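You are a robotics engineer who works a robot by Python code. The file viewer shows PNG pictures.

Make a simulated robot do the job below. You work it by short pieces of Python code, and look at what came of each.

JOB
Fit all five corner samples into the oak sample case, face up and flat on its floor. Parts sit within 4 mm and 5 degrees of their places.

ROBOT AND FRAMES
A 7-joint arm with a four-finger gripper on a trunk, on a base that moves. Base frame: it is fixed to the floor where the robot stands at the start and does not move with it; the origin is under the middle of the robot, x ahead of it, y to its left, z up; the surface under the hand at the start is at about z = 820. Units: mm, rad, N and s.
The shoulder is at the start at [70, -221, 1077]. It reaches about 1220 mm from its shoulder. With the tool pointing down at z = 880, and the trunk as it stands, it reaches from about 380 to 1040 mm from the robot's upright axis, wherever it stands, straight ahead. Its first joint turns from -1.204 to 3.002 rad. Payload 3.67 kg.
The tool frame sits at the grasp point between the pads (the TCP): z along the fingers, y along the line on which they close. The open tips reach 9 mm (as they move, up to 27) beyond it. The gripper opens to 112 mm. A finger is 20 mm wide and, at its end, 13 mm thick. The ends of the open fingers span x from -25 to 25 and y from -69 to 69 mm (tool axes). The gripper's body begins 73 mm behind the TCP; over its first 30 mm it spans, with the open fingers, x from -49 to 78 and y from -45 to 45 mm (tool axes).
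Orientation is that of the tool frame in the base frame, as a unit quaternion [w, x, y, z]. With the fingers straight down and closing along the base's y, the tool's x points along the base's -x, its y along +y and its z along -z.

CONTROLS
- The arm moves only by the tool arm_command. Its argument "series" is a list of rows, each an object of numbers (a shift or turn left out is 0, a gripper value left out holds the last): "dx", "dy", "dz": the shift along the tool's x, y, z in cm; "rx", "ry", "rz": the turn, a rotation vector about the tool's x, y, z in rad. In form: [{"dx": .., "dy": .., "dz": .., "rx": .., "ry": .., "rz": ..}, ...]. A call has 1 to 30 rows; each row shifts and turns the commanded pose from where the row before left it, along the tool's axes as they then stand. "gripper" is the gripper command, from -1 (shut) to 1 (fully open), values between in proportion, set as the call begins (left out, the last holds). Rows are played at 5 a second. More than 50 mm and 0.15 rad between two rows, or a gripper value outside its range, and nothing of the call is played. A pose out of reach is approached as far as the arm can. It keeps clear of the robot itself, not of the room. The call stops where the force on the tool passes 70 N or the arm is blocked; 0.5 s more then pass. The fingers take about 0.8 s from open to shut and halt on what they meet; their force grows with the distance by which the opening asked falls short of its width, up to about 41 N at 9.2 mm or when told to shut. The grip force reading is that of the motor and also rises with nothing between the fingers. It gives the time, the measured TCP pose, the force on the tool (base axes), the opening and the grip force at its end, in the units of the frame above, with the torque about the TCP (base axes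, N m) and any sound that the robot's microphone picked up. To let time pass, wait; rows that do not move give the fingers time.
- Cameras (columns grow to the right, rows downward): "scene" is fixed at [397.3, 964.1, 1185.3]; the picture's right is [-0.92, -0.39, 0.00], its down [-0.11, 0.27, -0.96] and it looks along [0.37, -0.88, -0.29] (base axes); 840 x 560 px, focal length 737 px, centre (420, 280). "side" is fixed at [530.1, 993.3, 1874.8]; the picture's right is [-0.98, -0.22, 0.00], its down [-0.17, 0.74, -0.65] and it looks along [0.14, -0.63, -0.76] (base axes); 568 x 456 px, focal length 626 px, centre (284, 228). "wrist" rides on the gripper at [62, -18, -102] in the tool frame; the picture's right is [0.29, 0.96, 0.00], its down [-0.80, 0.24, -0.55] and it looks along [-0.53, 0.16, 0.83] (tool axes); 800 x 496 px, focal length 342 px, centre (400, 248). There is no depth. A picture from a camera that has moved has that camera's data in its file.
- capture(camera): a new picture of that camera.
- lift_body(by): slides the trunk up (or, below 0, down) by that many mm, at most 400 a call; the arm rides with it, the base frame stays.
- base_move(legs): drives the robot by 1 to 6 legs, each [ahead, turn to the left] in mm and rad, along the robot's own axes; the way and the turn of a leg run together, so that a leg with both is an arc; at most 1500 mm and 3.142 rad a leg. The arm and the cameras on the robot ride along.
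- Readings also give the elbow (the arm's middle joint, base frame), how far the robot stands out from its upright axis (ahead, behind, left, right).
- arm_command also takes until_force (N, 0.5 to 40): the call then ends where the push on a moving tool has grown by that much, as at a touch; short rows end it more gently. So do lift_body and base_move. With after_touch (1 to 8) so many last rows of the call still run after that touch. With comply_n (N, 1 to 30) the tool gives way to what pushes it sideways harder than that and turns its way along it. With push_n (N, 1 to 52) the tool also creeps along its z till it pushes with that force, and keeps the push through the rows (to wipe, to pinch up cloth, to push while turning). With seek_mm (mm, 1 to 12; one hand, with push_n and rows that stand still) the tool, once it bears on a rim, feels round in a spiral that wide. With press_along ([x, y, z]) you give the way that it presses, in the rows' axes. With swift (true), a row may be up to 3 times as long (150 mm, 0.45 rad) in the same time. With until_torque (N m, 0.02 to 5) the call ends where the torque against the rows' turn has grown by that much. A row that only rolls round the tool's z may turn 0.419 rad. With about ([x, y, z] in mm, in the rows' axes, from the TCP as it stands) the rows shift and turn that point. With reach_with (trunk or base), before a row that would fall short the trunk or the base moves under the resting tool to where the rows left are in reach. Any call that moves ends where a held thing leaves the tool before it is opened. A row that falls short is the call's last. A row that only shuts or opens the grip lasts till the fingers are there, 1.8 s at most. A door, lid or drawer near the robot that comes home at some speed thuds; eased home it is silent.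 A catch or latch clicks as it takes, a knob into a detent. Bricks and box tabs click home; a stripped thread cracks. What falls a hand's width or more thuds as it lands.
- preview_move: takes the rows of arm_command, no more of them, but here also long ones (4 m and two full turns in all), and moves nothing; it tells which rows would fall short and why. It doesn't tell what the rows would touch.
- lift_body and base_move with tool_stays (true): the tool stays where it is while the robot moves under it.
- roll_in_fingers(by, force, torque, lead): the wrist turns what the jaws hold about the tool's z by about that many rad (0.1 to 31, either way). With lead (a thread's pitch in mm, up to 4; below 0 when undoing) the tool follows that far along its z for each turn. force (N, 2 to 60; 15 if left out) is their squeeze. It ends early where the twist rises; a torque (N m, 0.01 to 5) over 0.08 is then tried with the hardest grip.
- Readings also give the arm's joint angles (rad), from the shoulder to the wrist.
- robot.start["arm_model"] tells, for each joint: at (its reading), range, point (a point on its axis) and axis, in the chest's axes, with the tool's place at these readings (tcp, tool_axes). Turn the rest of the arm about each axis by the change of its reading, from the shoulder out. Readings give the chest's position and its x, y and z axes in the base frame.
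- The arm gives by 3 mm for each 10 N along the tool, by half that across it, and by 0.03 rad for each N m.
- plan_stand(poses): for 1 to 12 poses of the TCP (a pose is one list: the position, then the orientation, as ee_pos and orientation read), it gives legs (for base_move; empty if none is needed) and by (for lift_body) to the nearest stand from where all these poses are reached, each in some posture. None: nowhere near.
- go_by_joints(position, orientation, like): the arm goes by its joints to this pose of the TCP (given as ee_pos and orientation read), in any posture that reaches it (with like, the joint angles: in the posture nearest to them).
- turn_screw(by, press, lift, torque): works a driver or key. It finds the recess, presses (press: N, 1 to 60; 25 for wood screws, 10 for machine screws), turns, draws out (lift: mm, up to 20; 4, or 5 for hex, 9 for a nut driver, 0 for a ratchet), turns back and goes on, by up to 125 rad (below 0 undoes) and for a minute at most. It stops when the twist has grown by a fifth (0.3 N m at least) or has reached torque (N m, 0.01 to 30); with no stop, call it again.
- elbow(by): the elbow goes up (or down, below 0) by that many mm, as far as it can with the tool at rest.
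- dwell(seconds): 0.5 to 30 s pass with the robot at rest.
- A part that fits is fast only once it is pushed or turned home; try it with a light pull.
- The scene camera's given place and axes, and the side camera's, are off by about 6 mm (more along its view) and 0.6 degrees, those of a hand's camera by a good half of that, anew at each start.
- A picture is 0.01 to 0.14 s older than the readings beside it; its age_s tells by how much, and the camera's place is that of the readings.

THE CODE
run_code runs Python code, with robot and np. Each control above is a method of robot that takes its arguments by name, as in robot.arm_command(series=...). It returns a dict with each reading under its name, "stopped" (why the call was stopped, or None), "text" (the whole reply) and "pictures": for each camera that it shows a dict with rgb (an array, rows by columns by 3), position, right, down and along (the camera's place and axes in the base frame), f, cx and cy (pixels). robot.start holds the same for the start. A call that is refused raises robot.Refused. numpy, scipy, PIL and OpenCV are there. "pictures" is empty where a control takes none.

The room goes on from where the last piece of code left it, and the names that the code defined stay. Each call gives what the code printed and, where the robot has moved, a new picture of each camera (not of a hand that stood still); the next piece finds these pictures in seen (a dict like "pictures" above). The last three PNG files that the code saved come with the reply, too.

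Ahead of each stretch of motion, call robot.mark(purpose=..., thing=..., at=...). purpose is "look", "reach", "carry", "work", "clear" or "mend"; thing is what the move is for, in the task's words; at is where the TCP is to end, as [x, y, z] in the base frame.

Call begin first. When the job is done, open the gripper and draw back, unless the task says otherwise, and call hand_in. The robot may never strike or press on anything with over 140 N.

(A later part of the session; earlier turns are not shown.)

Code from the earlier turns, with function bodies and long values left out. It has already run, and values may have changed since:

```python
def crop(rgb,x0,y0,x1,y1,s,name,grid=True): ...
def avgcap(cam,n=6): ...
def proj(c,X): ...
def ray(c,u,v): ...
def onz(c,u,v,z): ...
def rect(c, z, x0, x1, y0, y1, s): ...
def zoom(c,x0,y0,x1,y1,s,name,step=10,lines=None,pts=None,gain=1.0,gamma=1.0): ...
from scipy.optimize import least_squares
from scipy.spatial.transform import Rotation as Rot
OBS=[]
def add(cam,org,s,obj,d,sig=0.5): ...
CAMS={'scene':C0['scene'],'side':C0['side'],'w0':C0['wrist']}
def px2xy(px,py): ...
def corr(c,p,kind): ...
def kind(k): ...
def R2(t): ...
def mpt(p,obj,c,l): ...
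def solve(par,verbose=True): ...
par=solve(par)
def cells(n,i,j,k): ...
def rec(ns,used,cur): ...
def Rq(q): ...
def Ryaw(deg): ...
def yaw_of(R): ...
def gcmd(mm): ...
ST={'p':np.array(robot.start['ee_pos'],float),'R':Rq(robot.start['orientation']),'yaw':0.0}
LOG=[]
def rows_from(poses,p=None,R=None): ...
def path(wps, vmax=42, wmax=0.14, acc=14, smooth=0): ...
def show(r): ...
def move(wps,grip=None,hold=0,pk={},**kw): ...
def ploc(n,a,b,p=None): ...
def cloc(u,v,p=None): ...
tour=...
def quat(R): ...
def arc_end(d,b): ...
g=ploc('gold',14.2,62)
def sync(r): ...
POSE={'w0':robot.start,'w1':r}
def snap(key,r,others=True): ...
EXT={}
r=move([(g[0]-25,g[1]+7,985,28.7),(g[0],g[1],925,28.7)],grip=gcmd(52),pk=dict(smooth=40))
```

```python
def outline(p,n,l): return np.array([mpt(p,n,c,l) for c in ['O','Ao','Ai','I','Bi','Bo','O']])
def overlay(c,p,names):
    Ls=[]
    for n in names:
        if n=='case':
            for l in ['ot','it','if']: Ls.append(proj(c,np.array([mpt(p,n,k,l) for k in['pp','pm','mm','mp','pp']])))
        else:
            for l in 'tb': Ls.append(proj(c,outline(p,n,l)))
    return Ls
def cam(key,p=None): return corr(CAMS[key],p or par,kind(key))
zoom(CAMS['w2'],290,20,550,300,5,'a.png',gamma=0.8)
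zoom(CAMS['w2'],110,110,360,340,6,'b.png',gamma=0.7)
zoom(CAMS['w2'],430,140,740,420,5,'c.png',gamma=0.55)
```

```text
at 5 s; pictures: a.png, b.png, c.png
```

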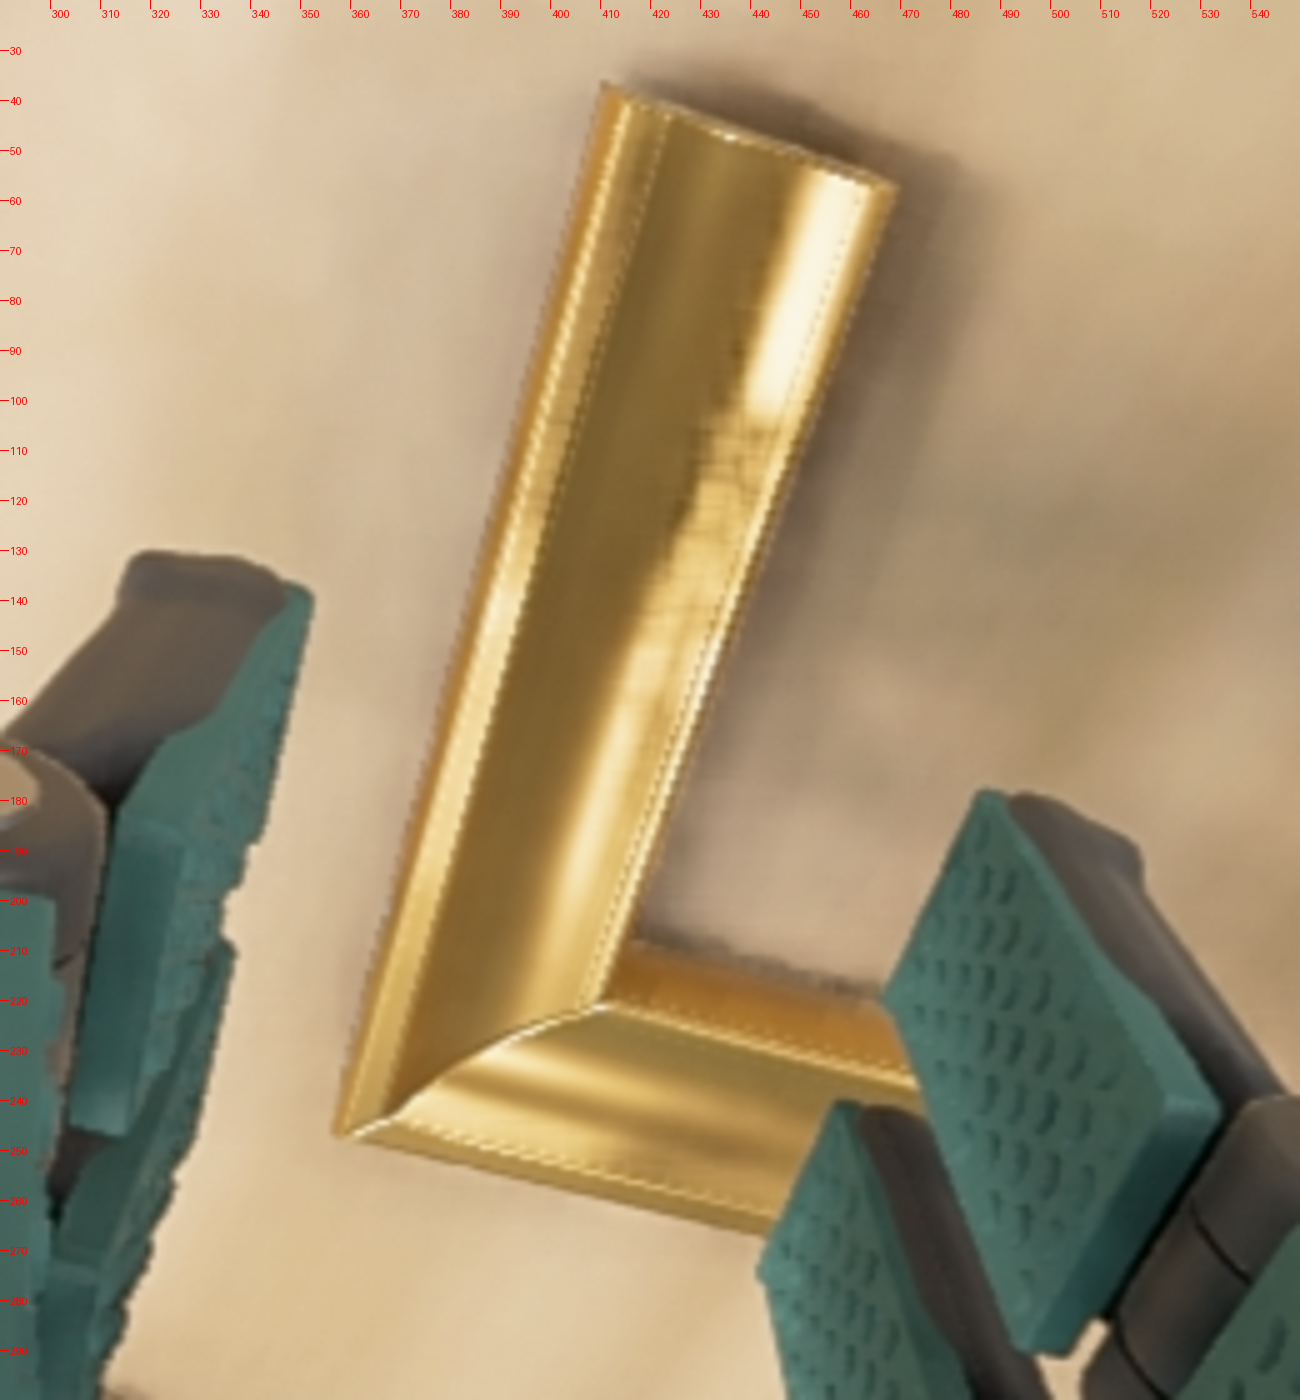

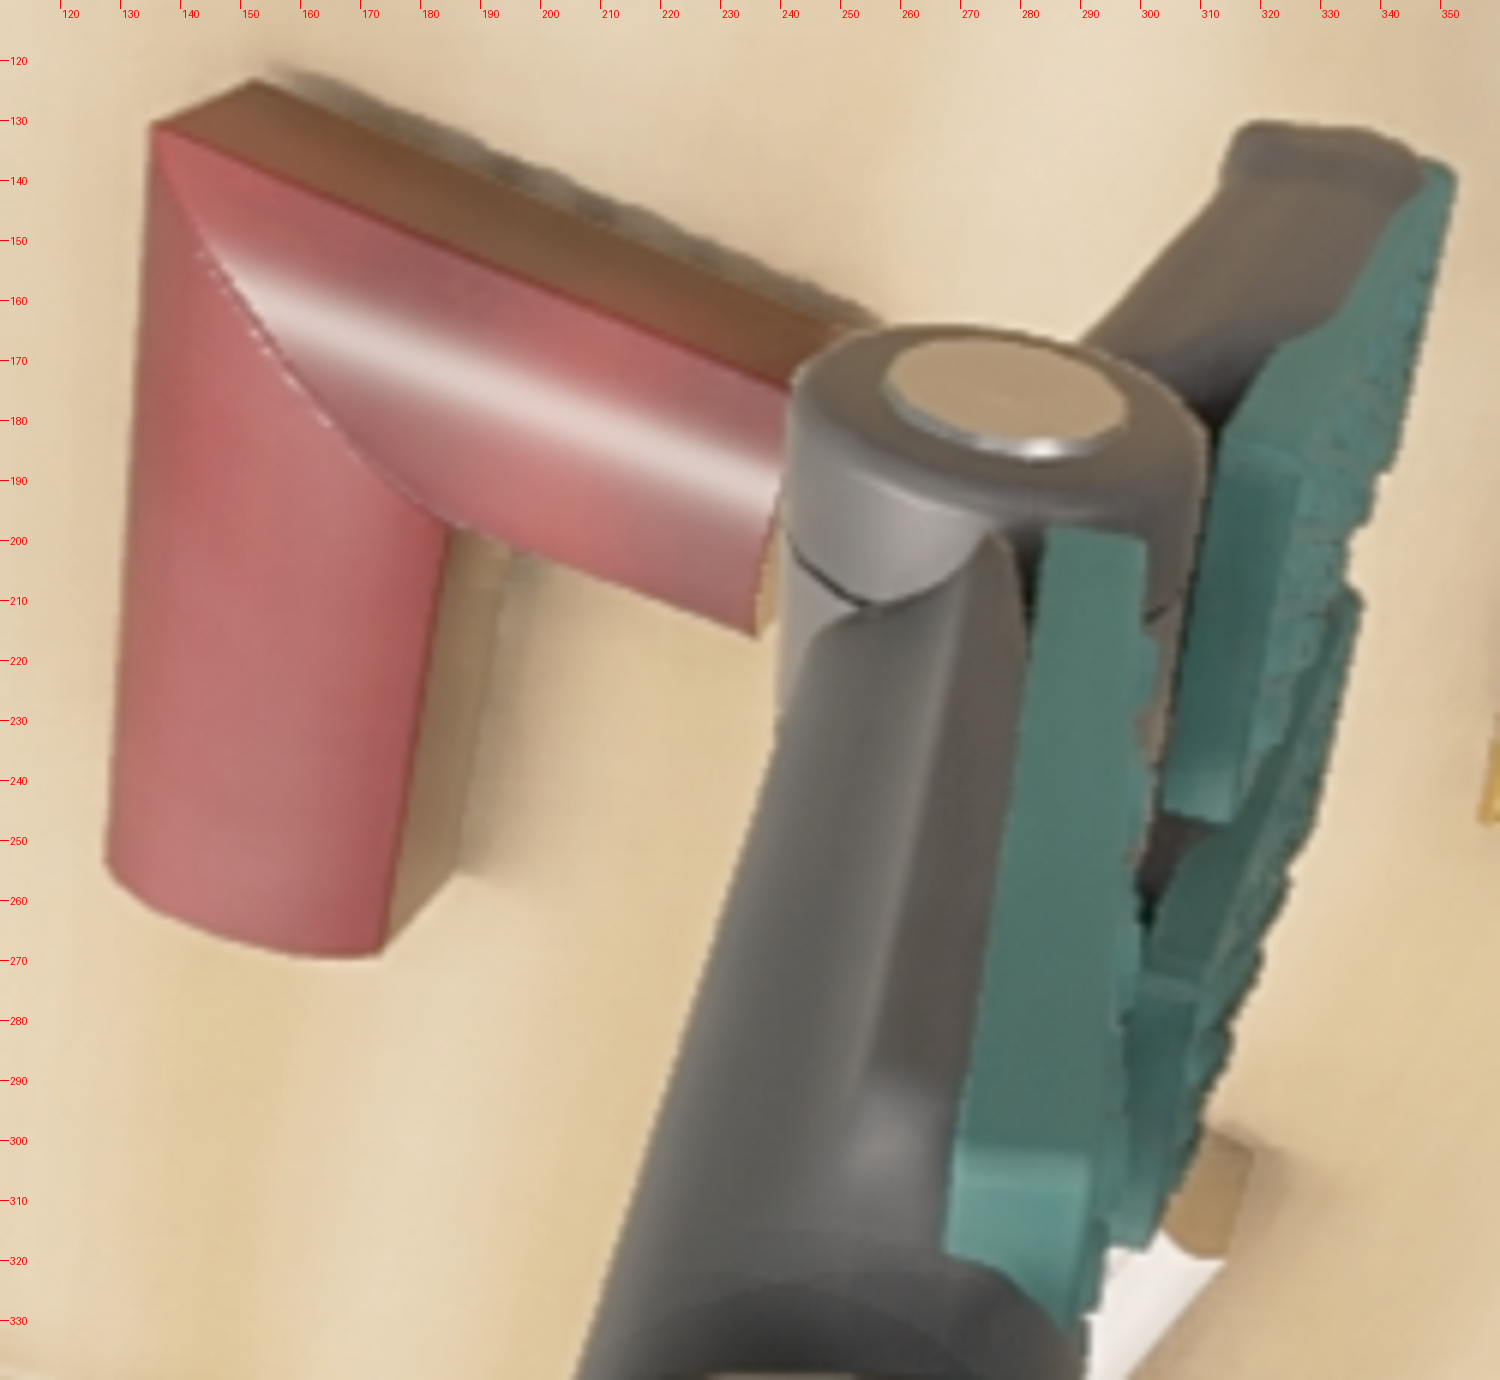

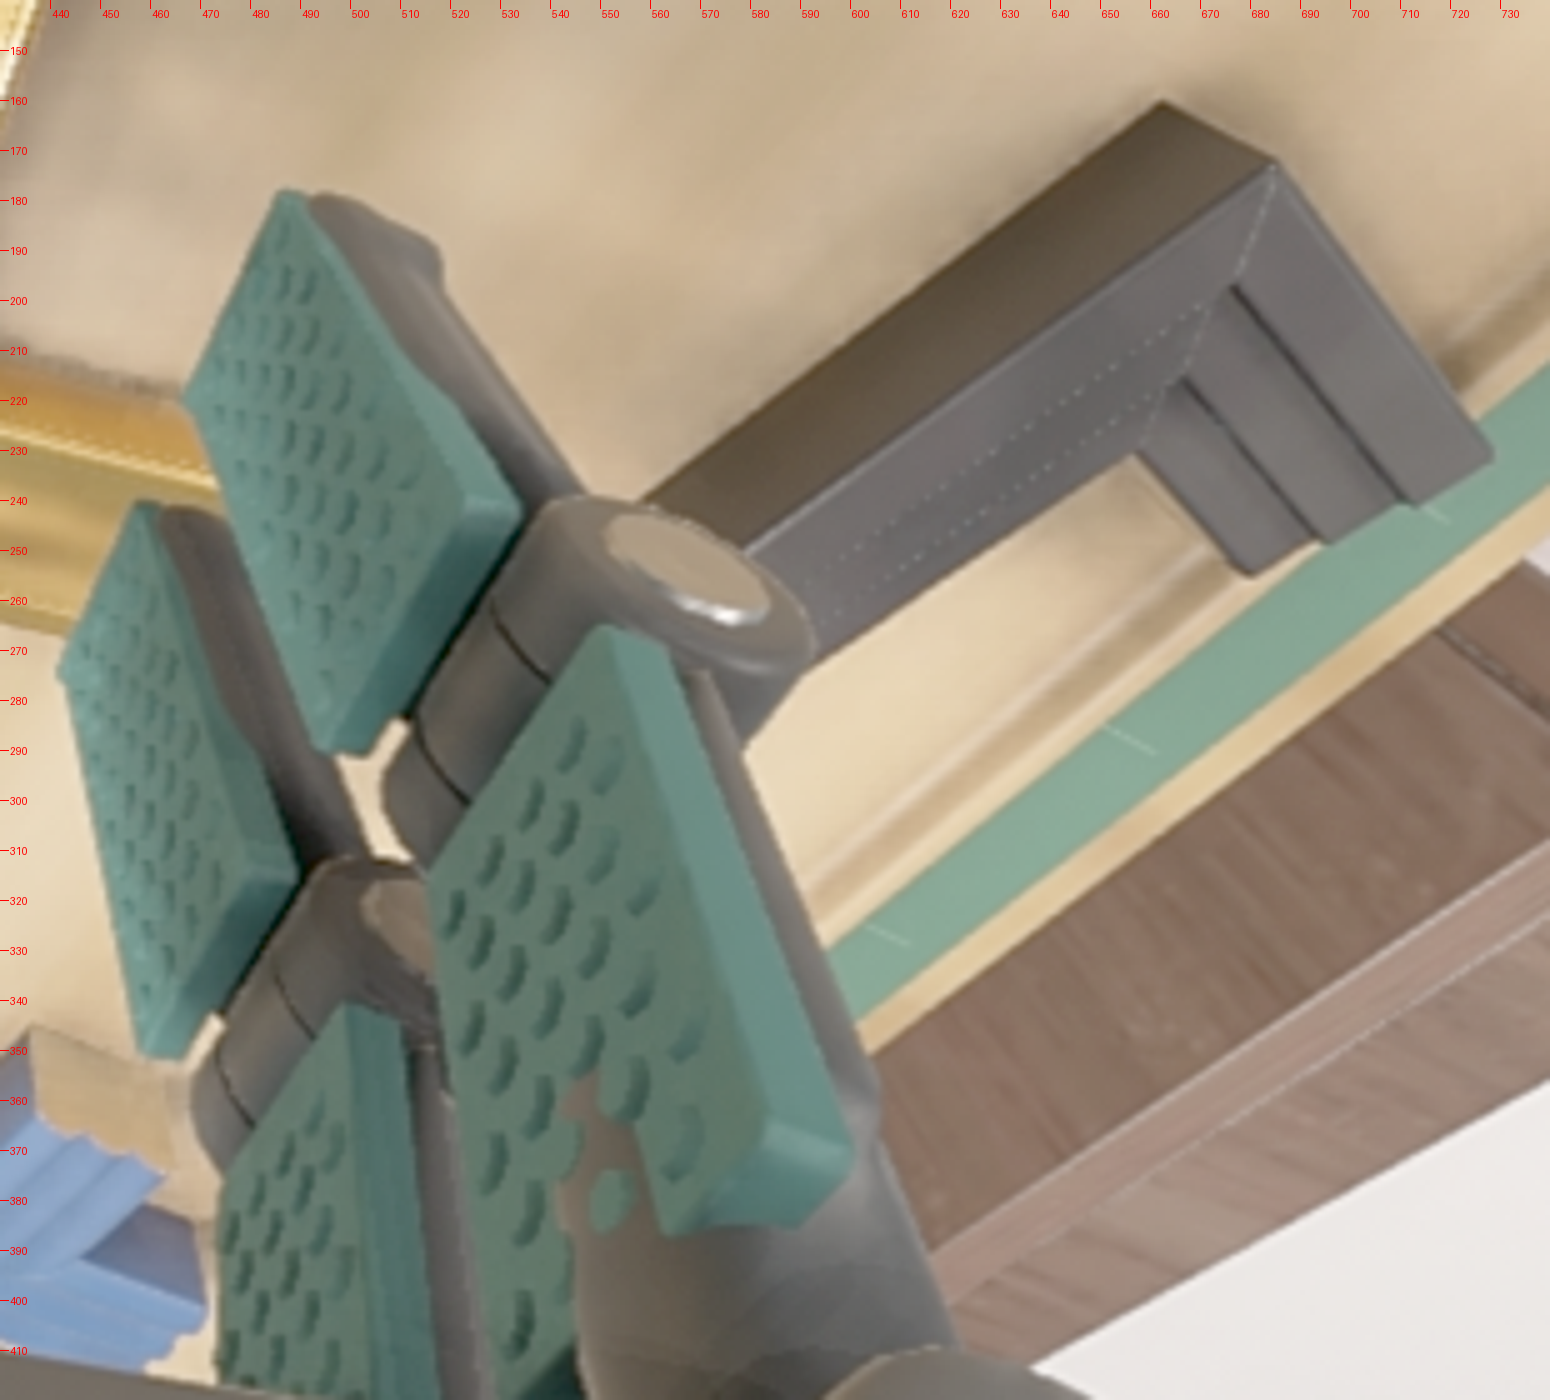

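```python
add('w2',(290,20),5,'gold',dict(Bo_t=(603,80),Bi_t=(901,187),O_t=(332,1135),I_b=(632,941),I_t=(616,1000)),0.7)
add('w2',(110,110),6,'red',dict(O_b=(254,78),O_t=(150,123),Ao_t=(104,862),Ai_t=(382,953),Ai_b=(457,873),I_t=(448,523),Bi_t=(757,639)))
add('w2',(430,140),5,'black',dict(O_b=(1162,99),O_t=(1276,159),Bo_t=(1496,455),I_t=(1134,453),Bi_t=(1243,577)),0.7)
add('w2',(430,140),5,'blue',dict(Bo_b=(32,1026)),0.7)
a=CAMS['w0']['rgb']
A=np.concatenate([a[105:235,190:280],a[205:335,495:585]],1)
zoom(A,0,0,180,130,8,'a.png',gamma=0.6)
zoom(EXT['w2']['scene'],335,290,425,370,12,'b.png',gamma=0.6)
zoom(CAMS['w1'],215,185,405,345,8,'c.png',gamma=0.7)
```

```text
at 5 s; pictures: a.png, b.png, c.png
```

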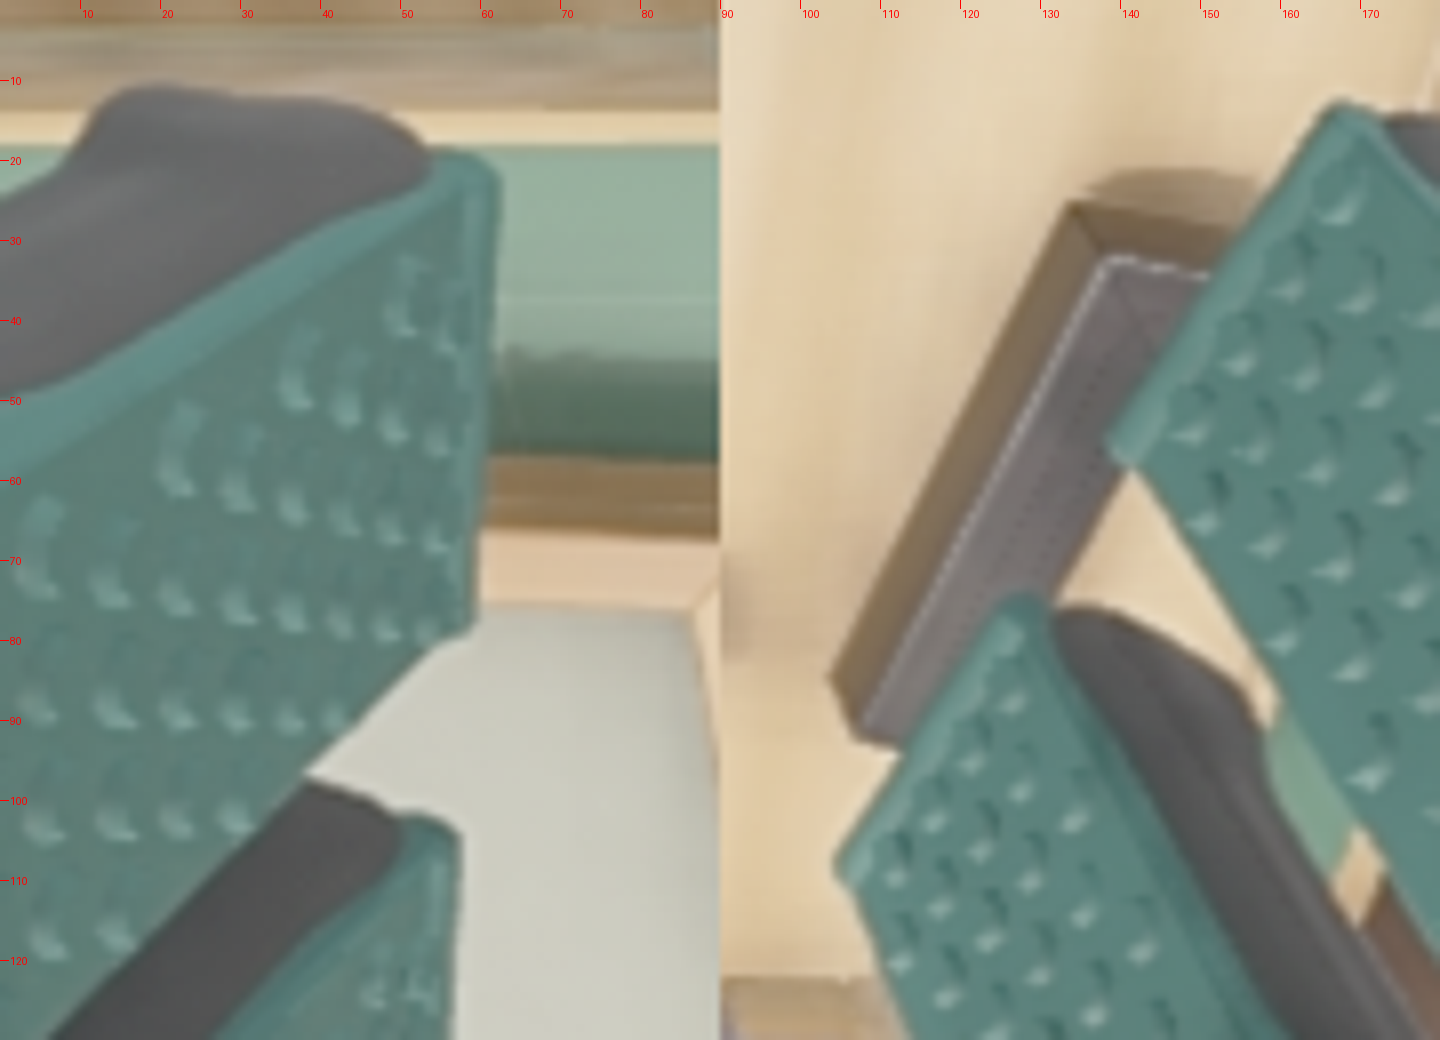

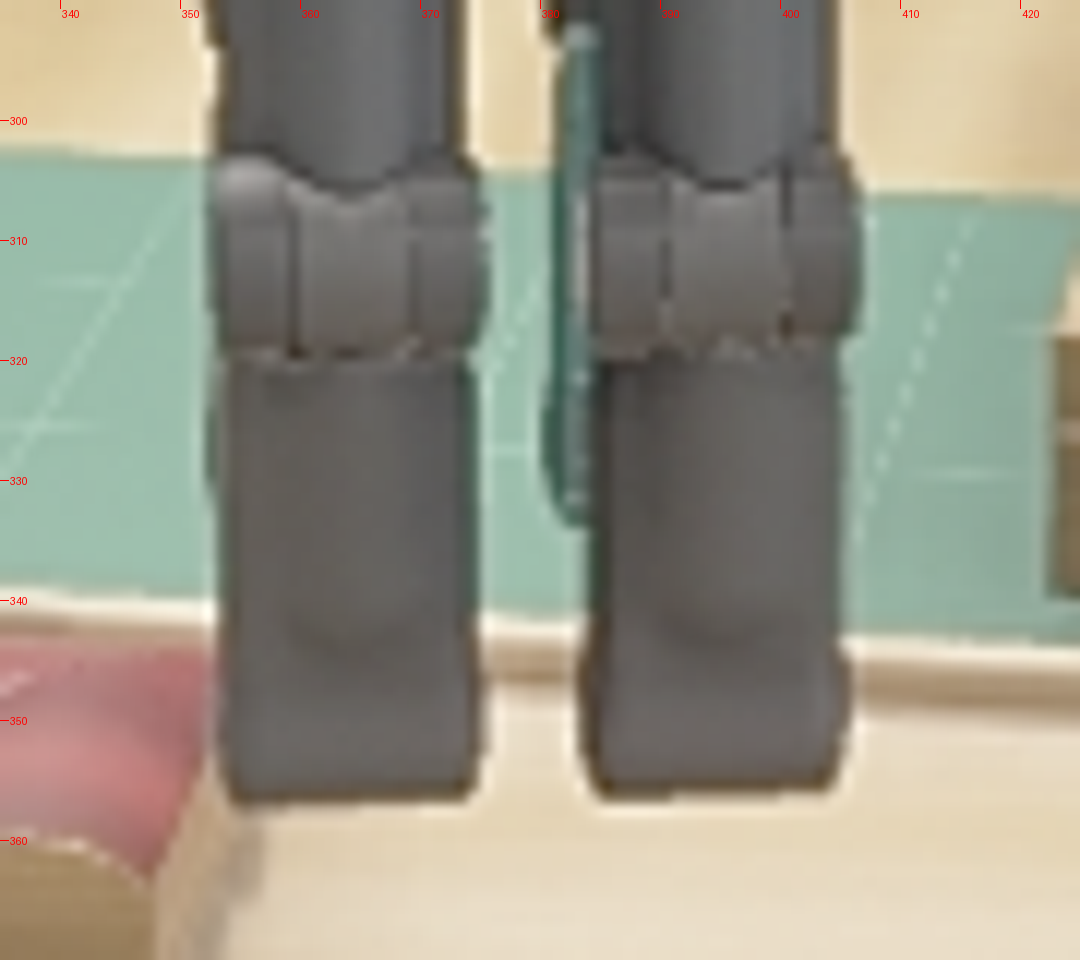

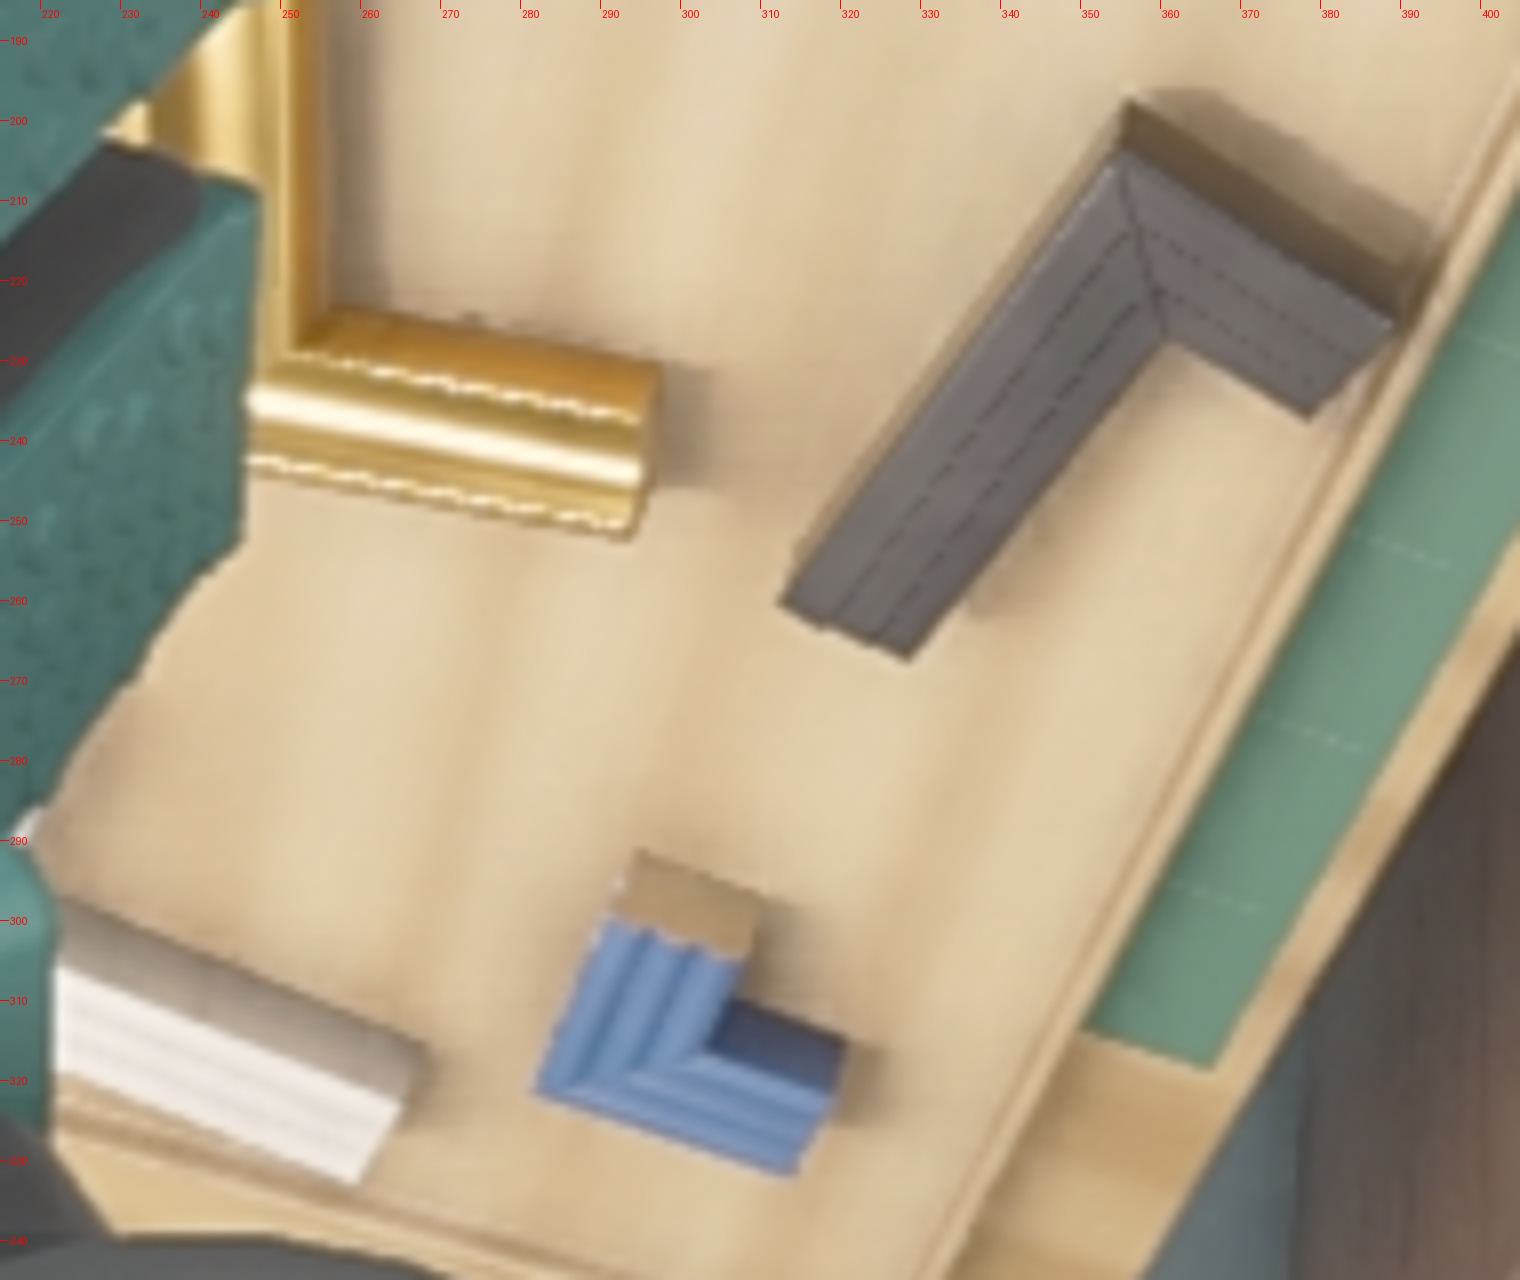

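```python
add('w1',(215,185),8,'black',dict(O_b=(1129,96),O_t=(1122,156),Bo_t=(1399,327),Bi_t=(1310,420),I_t=(1169,341),Ai_t=(908,663),Ao_t=(775,601)))
add('w1',(215,185),8,'gold',dict(Ai_b=(663,364),Ao_t=(634,543),I_b=(325,303)))
add('w1',(215,185),8,'blue',dict(Bo_b=(637,848),O_t=(531,1094),Ao_t=(798,1177),Ai_b=(848,1040),I_t=(702,1047),Ai_t=(838,1094)))
add('w1',(215,185),8,'white',dict(Ai_b=(428,1045),Ai_t=(405,1103),Ao_t=(358,1186)))
FING=[]
for op,side,L_ in [(112,-1,dict(pa=(252.5,125),pb=(249.7,183.5),mb=(247.8,207.8),ma=(245.4,253.1))),(112,1,dict(pa=(571.9,217.3),pb=(542.9,261),mb=(530.6,279.1),ma=(508.9,313.5))),
                   (52,-1,dict(pa=(353,138),mb=(337.6,209.6),ma=(328.7,248))),(52,1,dict(pa=(485.8,177.4),pb=(466,219.6),mb=(457,239.6),ma=(441,274.4)))]:
    for k,uv in L_.items(): FING.append((op,side,k,uv))
def toolcam(key):
    r=POSE[key];R=Rq(r['orientation']);c=CAMS[key];o=dict(c)
    o['position']=R.T@(c['position']-np.array(r['ee_pos']))
    for k in['right','down','along']:o[k]=R.T@c[k]
    return o
for k in['w0','w1','w2']: t=toolcam(k);print({a:np.round(t[a],4) for a in['position','right','down','along']})
TC={'f':341.5,'cx':400.,'cy':248.}
for a in['position','right','down','along']: TC[a]=np.mean([toolcam(k)[a] for k in['w0','w1','w2']],0)
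par.update({'fing.a':24.5,'fing.b':5.5,'fing.d':0.,'fing.z112':9.,'fing.z52':25.})
def toolpose(key,p):
    r=POSE[key];R=Rq(r['orientation']);t=np.array(r['ee_pos'],float)
    if f'{key}.tx' in p:
        t=t+[p[f'{key}.t{k}'] for k in'xyz'];R=Rot.from_rotvec([p[f'{key}.r{k}'] for k in'xyz']).as_matrix()@R
    return t,R
def cam(key,p=None):
    p=p or par
    if kind(key)!='wrist': return corr(CAMS[key],p,kind(key))
    c=corr(TC,p,'wrist');t,R=toolpose(key,p);c['position']=t+R@c['position']
    for k in['right','down','along']:c[k]=R@c[k]
    c['rgb']=CAMS[key]['rgb'];return c
EXTRA=[]
def solve(par,verbose=True,only=None):
    par=dict(par)
    views=sorted({o[0] for o in OBS if kind(o[0])=='wrist'})
    for k in views:
        for a in['tx','ty','tz','rx','ry','rz']: par.setdefault(f'{k}.{a}',0.)
    keys=list(par)
    def res(v):
        p=dict(zip(keys,v)); cs={k:cam(k,p) for k in {o[0] for o in OBS}}; r=[]
        for cm,obj,c,l,u,vv,sig in OBS: r+=list((proj(cs[cm],mpt(p,obj,c,l))-(u,vv))/sig)
        tc=corr(TC,p,'wrist')
        for op,side,k,uv in FING:
            X=[(1 if k[0]=='p' else -1)*p['fing.'+k[1]],side*({52:52.2}.get(op,op)/2+p['fing.d']),p[f'fing.z{op}']]
            r+=list((proj(tc,X)-uv)/0.8)
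        r+=[(p['fing.z112']-8.7)/0.7,(p['fing.a']+p['fing.b']-30)/0.5,p['fing.d']/1.]
        for c,st,sr in [('scene',4,0.007),('side',4,0.007),('wrist',3,0.005)]:
            r+=[p[f'{c}.tx']/st,p[f'{c}.ty']/st,p[f'{c}.tz']/st/1.5]+[p[f'{c}.r{k}']/sr for k in 'xyz']
        for c in views: r+=[p[f'{c}.t{k}']/0.4 for k in'xyz']+[p[f'{c}.r{k}']/0.0012 for k in'xyz']
        for f in EXTRA: r+=list(f(p))
        return np.array(r)
    s=least_squares(res,[par[k] for k in keys],loss='soft_l1',x_scale='jac',max_nfev=30)
    cov=np.linalg.pinv(s.jac.T@s.jac)
    p=dict(zip(keys,s.x))
    if verbose:
        print('rms',np.sqrt(np.mean(s.fun**2)))
        last=None
        for k,v,e in zip(keys,s.x,np.sqrt(np.diag(cov))):
            o,f=k.split('.')
            if only and o not in only: continue
            if o!=last: print('\n'+o,end=': ');last=o
            if f in('th','rx','ry','rz'): v,e=np.degrees(v),np.degrees(e)
            print(f'{f}={v:.2f}±{e:.2f}',end=' ')
        print('\nwrist cam in tool',corr(TC,p,'wrist')['position'].round(2))
    return p
par=solve(par)
t,R=toolpose('w2',par)
for x in(-25,25): print(proj(cam('scene'),t+R@np.array([x,26.1+12,par['fing.z52']])))
```

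```text
{'position': array([  58.2294,  -19.6932, -104.9773]), 'right': array([ 0.2845,  0.9587, -0.0025]), 'down': array([-0.798 ,  0.2355, -0.5548]), 'along': array([-0.5313,  0.1598,  0.832 ])}
{'position': array([  60.657 ,  -17.6502, -104.1609]), 'right': array([0.2874, 0.9578, 0.0014]), 'down': array([-0.7976,  0.2403, -0.5532]), 'along': array([-0.5302,  0.1578,  0.833 ])}
{'position': array([  60.6596,  -19.0291, -104.9754]), 'right': array([ 0.2871,  0.9579, -0.    ]), 'down': array([-0.7976,  0.239 , -0.5538]), 'along': array([-0.5304,  0.1591,  0.8327])}
rms 1.0119143480387607

white: x=927.76±1.14 y=356.92±0.87 th=98.79±0.24 h=18.70±0.32 LA=118.76±0.51 LB=88.44±0.52 w=28.85±0.38 
gold: x=765.00±0.75 y=350.56±0.67 th=118.96±0.19 h=18.87±0.41 LA=88.86±0.51 LB=118.52±0.46 w=28.37±0.29 
red: x=793.63±0.82 y=220.91±0.65 th=18.91±0.19 h=15.84±0.30 LA=87.92±0.39 LB=58.25±0.35 w=28.58±0.19 
black: x=597.61±0.59 y=445.81±0.70 th=4.86±0.23 h=18.44±0.54 LA=118.04±0.45 LB=58.42±0.49 w=28.10±0.30 
blue: x=859.95±0.98 y=488.43±0.93 th=104.65±0.39 h=18.68±0.33 LA=58.87±0.43 LB=58.19±0.43 w=28.49±0.32 
case: x=700.45±0.95 y=0.02±0.98 th=14.23±0.14 ox=74.39±0.27 oy=104.32±0.71 ix=62.00±0.32 iy=91.91±0.67 fx=60.05±0.46 fy=87.53±0.93 zt=852.38±1.33 zf=842.37±1.48 zb=821.37±1.42 
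tray: z=826.17±1.20 
scene: tx=2.46±1.56 ty=1.86±1.57 tz=-5.37±1.88 rx=0.04±0.08 ry=-0.15±0.11 rz=-0.91±0.09 
side: tx=-0.64±2.94 ty=2.63±3.51 tz=-1.18±2.77 rx=0.05±0.15 ry=-0.10±0.13 rz=0.39±0.13 
wrist: tx=-0.27±0.26 ty=-6.10±0.48 tz=1.17±0.90 rx=-0.10±0.10 ry=0.01±0.10 rz=0.05±0.09 
fing: a=25.02±0.19 b=4.97±0.17 d=0.16±0.26 z112=8.53±0.71 z52=24.98±0.84 
w0: tx=0.32±0.50 ty=-0.11±0.39 tz=-0.02±0.38 rx=-0.02±0.06 ry=-0.03±0.07 rz=-0.04±0.06 
w1: tx=-0.20±0.43 ty=0.07±0.37 tz=-0.06±0.39 rx=0.03±0.07 ry=0.04±0.07 rz=0.00±0.06 
w2: tx=-0.04±0.38 ty=0.01±0.37 tz=0.11±0.40 rx=0.00±0.07 ry=0.00±0.06 rz=-0.01±0.06 
wrist cam in tool [  64.01  -20.31 -100.35]
[354.06784523 357.82988792]
[405.02567113 356.7279074 ]
at 5 s; pictures: none, as the robot has not moved
```

```python
for k in['w0','w1','w2']:
    c=CAMS[k];print(k,c['position'],c['right'],c['down'],c['along'],POSE[k]['ee_pos'],POSE[k]['orientation'],POSE[k]['chest position'])
print({k:v for k,v in LOG[-1]['pictures']['wrist'].items() if k!='rgb'} if LOG[-1]['pictures'] else None)
print(LOG[-1]['text'])
r=robot.capture(camera='wrist');print(r['text'],r.keys())
```

```text
w0 [ 413.2  176.5 1265.6] [-0.2864  0.9581 -0.    ] [0.7964 0.2382 0.5559] [ 0.5326  0.1592 -0.8313] [471.6, 196.1, 1160.7] [0.001, -0.001, 1.0, -0.001] [0.1, 0.1, 1076.9]
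w1 [ 406.6  357.8 1265.2] [-6.647e-01  7.471e-01  3.000e-04] [0.622  0.5533 0.554 ] [ 0.4137  0.3684 -0.8325] [454.1, 399.6, 1161.1] [0.0, -0.216, 0.976, 0.001] [108.4, 24.2, 1075.4]
w2 [ 662.8  287.  1030.3] [-7.106e-01  7.036e-01  7.000e-04] [0.5851 0.5903 0.5561] [ 0.3907  0.3956 -0.8312] [707.1, 333.0, 925.5] [0.001, -0.247, 0.969, 0.001] [108.2, 24.2, 1075.4]
None
time: 4.9
ee_pos: [707.1, 333.0, 925.5]
orientation: [0.001, -0.247, 0.969, 0.001]
ft_force: [0.2, 0.1, -0.4]
torque: [0.01, -0.01, 0.01]
opening: 52.2
finger_force: 0.0
joint angles: [1.92, 0.463, 1.29, 1.862, 1.84, 1.372, -1.878]
elbow: [761.1, -139.8, 1233.0]
joints allow a turn about the tool's z of: [5.585, -1.047]
trunk travel left (down, up): [-525.0, 315.0]
robot x, y, heading: [107.5, 25.7, 0.436]
stands out: [726.0, 280.0, 300.0, 505.0]
chest position: [108.2, 24.2, 1075.4]
chest axes: [[0.9066, 0.4221, -0.0001], [-0.4221, 0.9066, 0.0003], [0.0002, -0.0002, 1.0]]
taken dict_keys(['stopped', 'text', 'taken', 'pictures'])
at 5 s; pictures: none, as the robot has not moved
```

```python
def cmd_for(key,target,yaw):
    # command that brings the real tool to target, from the fitted pose of the present stop
    t,R=toolpose(key,par); y=yaw_of(R); dy=(yaw-y+180)%360-180
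    return (*(ST['p']+np.array(target)-t),ST['yaw']+dy)
g=ploc('gold',14.2,62); tgt=cmd_for('w2',[*g,par['tray.z']+11.5+26.8],np.degrees(par['gold.th'])-90); print(tgt)
robot.mark(purpose='reach',thing='gold corner sample',at=[float(a) for a in tgt[:3]])
r=move([tgt],grip=gcmd(42),pk=dict(vmax=25,acc=10))
r=move([tgt],grip=gcmd(22),hold=1)
snap('w3',r)
```

```text
(np.float64(702.9052202435346), np.float64(332.5288176137115), np.float64(863.8641713612191), np.float64(29.06078412081312))
stopped None t 6.2 pos [703.1, 337.1, 873.4] yaw 29.06 tilt [0.49 1.31] | cmd [702.9 332.5 863.9] 29.06
  F [-0.7, 2.6, 17.7] T [0.75, -0.2, -0.03] open 42.7 grip 2.8 q [1.868, 0.457, 1.25, 1.881, 1.761, 1.297, -1.854] elbow [768.3, -131.5, 1210.8]
stopped None t 7.0 pos [703.4, 336.6, 873.6] yaw 29.06 tilt [0.46 1.42] | cmd [702.9 332.5 863.9] 29.06
  F [-1.8, 2.3, 19.0] T [0.55, -0.19, 0.08] open 22.7 grip 0.4 q [1.868, 0.459, 1.25, 1.881, 1.761, 1.297, -1.855] elbow [769.3, -132.5, 1205.5]
at 7 s; pictures: scene, wrist, side
```

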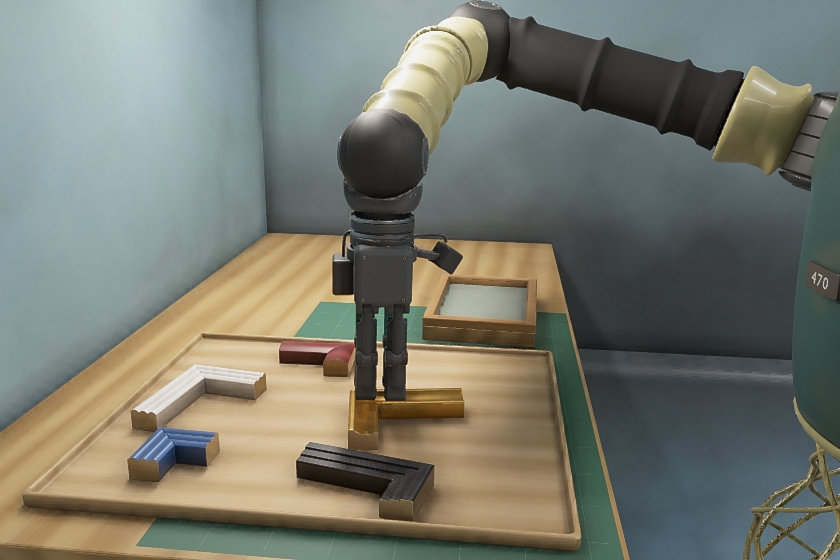

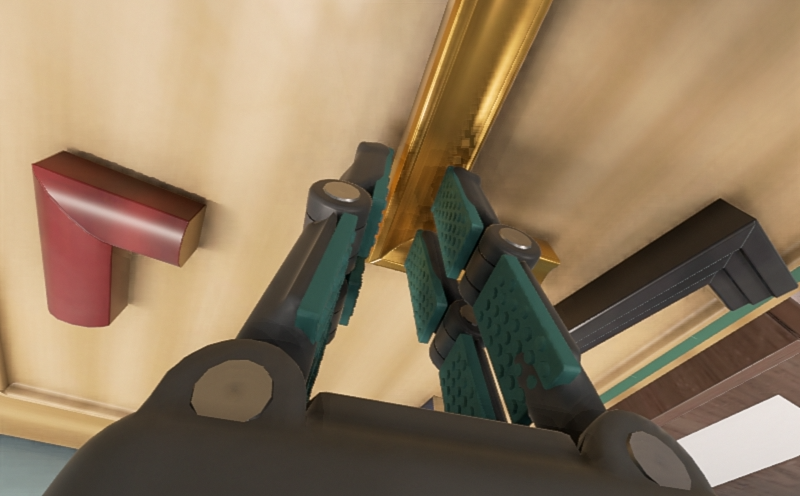

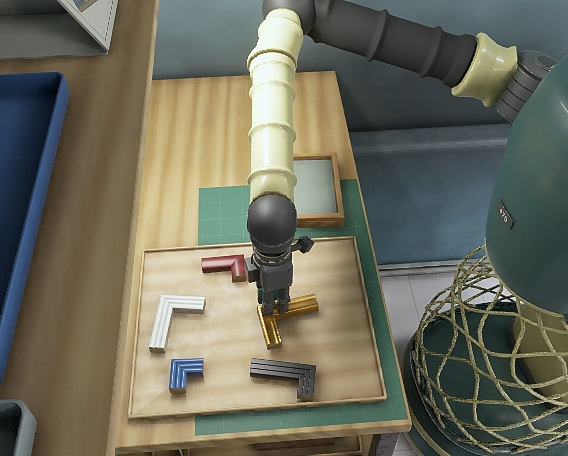

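```python
print(LOG[-2]['text'])
zoom(EXT['w3']['scene'],310,340,490,470,8,'a.png',gamma=0.7,lines=overlay(cam('scene'),par,['gold','red','black']))
zoom(CAMS['w3'],330,0,590,320,4,'b.png',gamma=0.7)
zoom(CAMS['w3'],0,100,800,420,2,'c.png',gamma=0.7,step=50,lines=overlay(cam('w3'),par,['gold','red','black']))
```

```text
time: 6.2
ee_pos: [703.1, 337.1, 873.4]
orientation: [0.007, -0.251, 0.968, 0.01]
ft_force: [-0.7, 2.6, 17.7]
torque: [0.75, -0.2, -0.03]
opening: 42.7
finger_force: 2.8
joint angles: [1.868, 0.457, 1.25, 1.881, 1.761, 1.297, -1.854]
elbow: [768.3, -131.5, 1210.8]
joints allow a turn about the tool's z of: [5.585, -1.047]
trunk travel left (down, up): [-525.0, 315.0]
robot x, y, heading: [107.5, 25.7, 0.436]
stands out: [720.0, 280.0, 300.0, 504.0]
chest position: [107.2, 22.8, 1077.7]
chest axes: [[0.9065, 0.4222, 0.0008], [-0.4222, 0.9065, 0.0002], [-0.0006, -0.0005, 1.0]]
at 7 s; pictures: a.png, b.png, c.png
```

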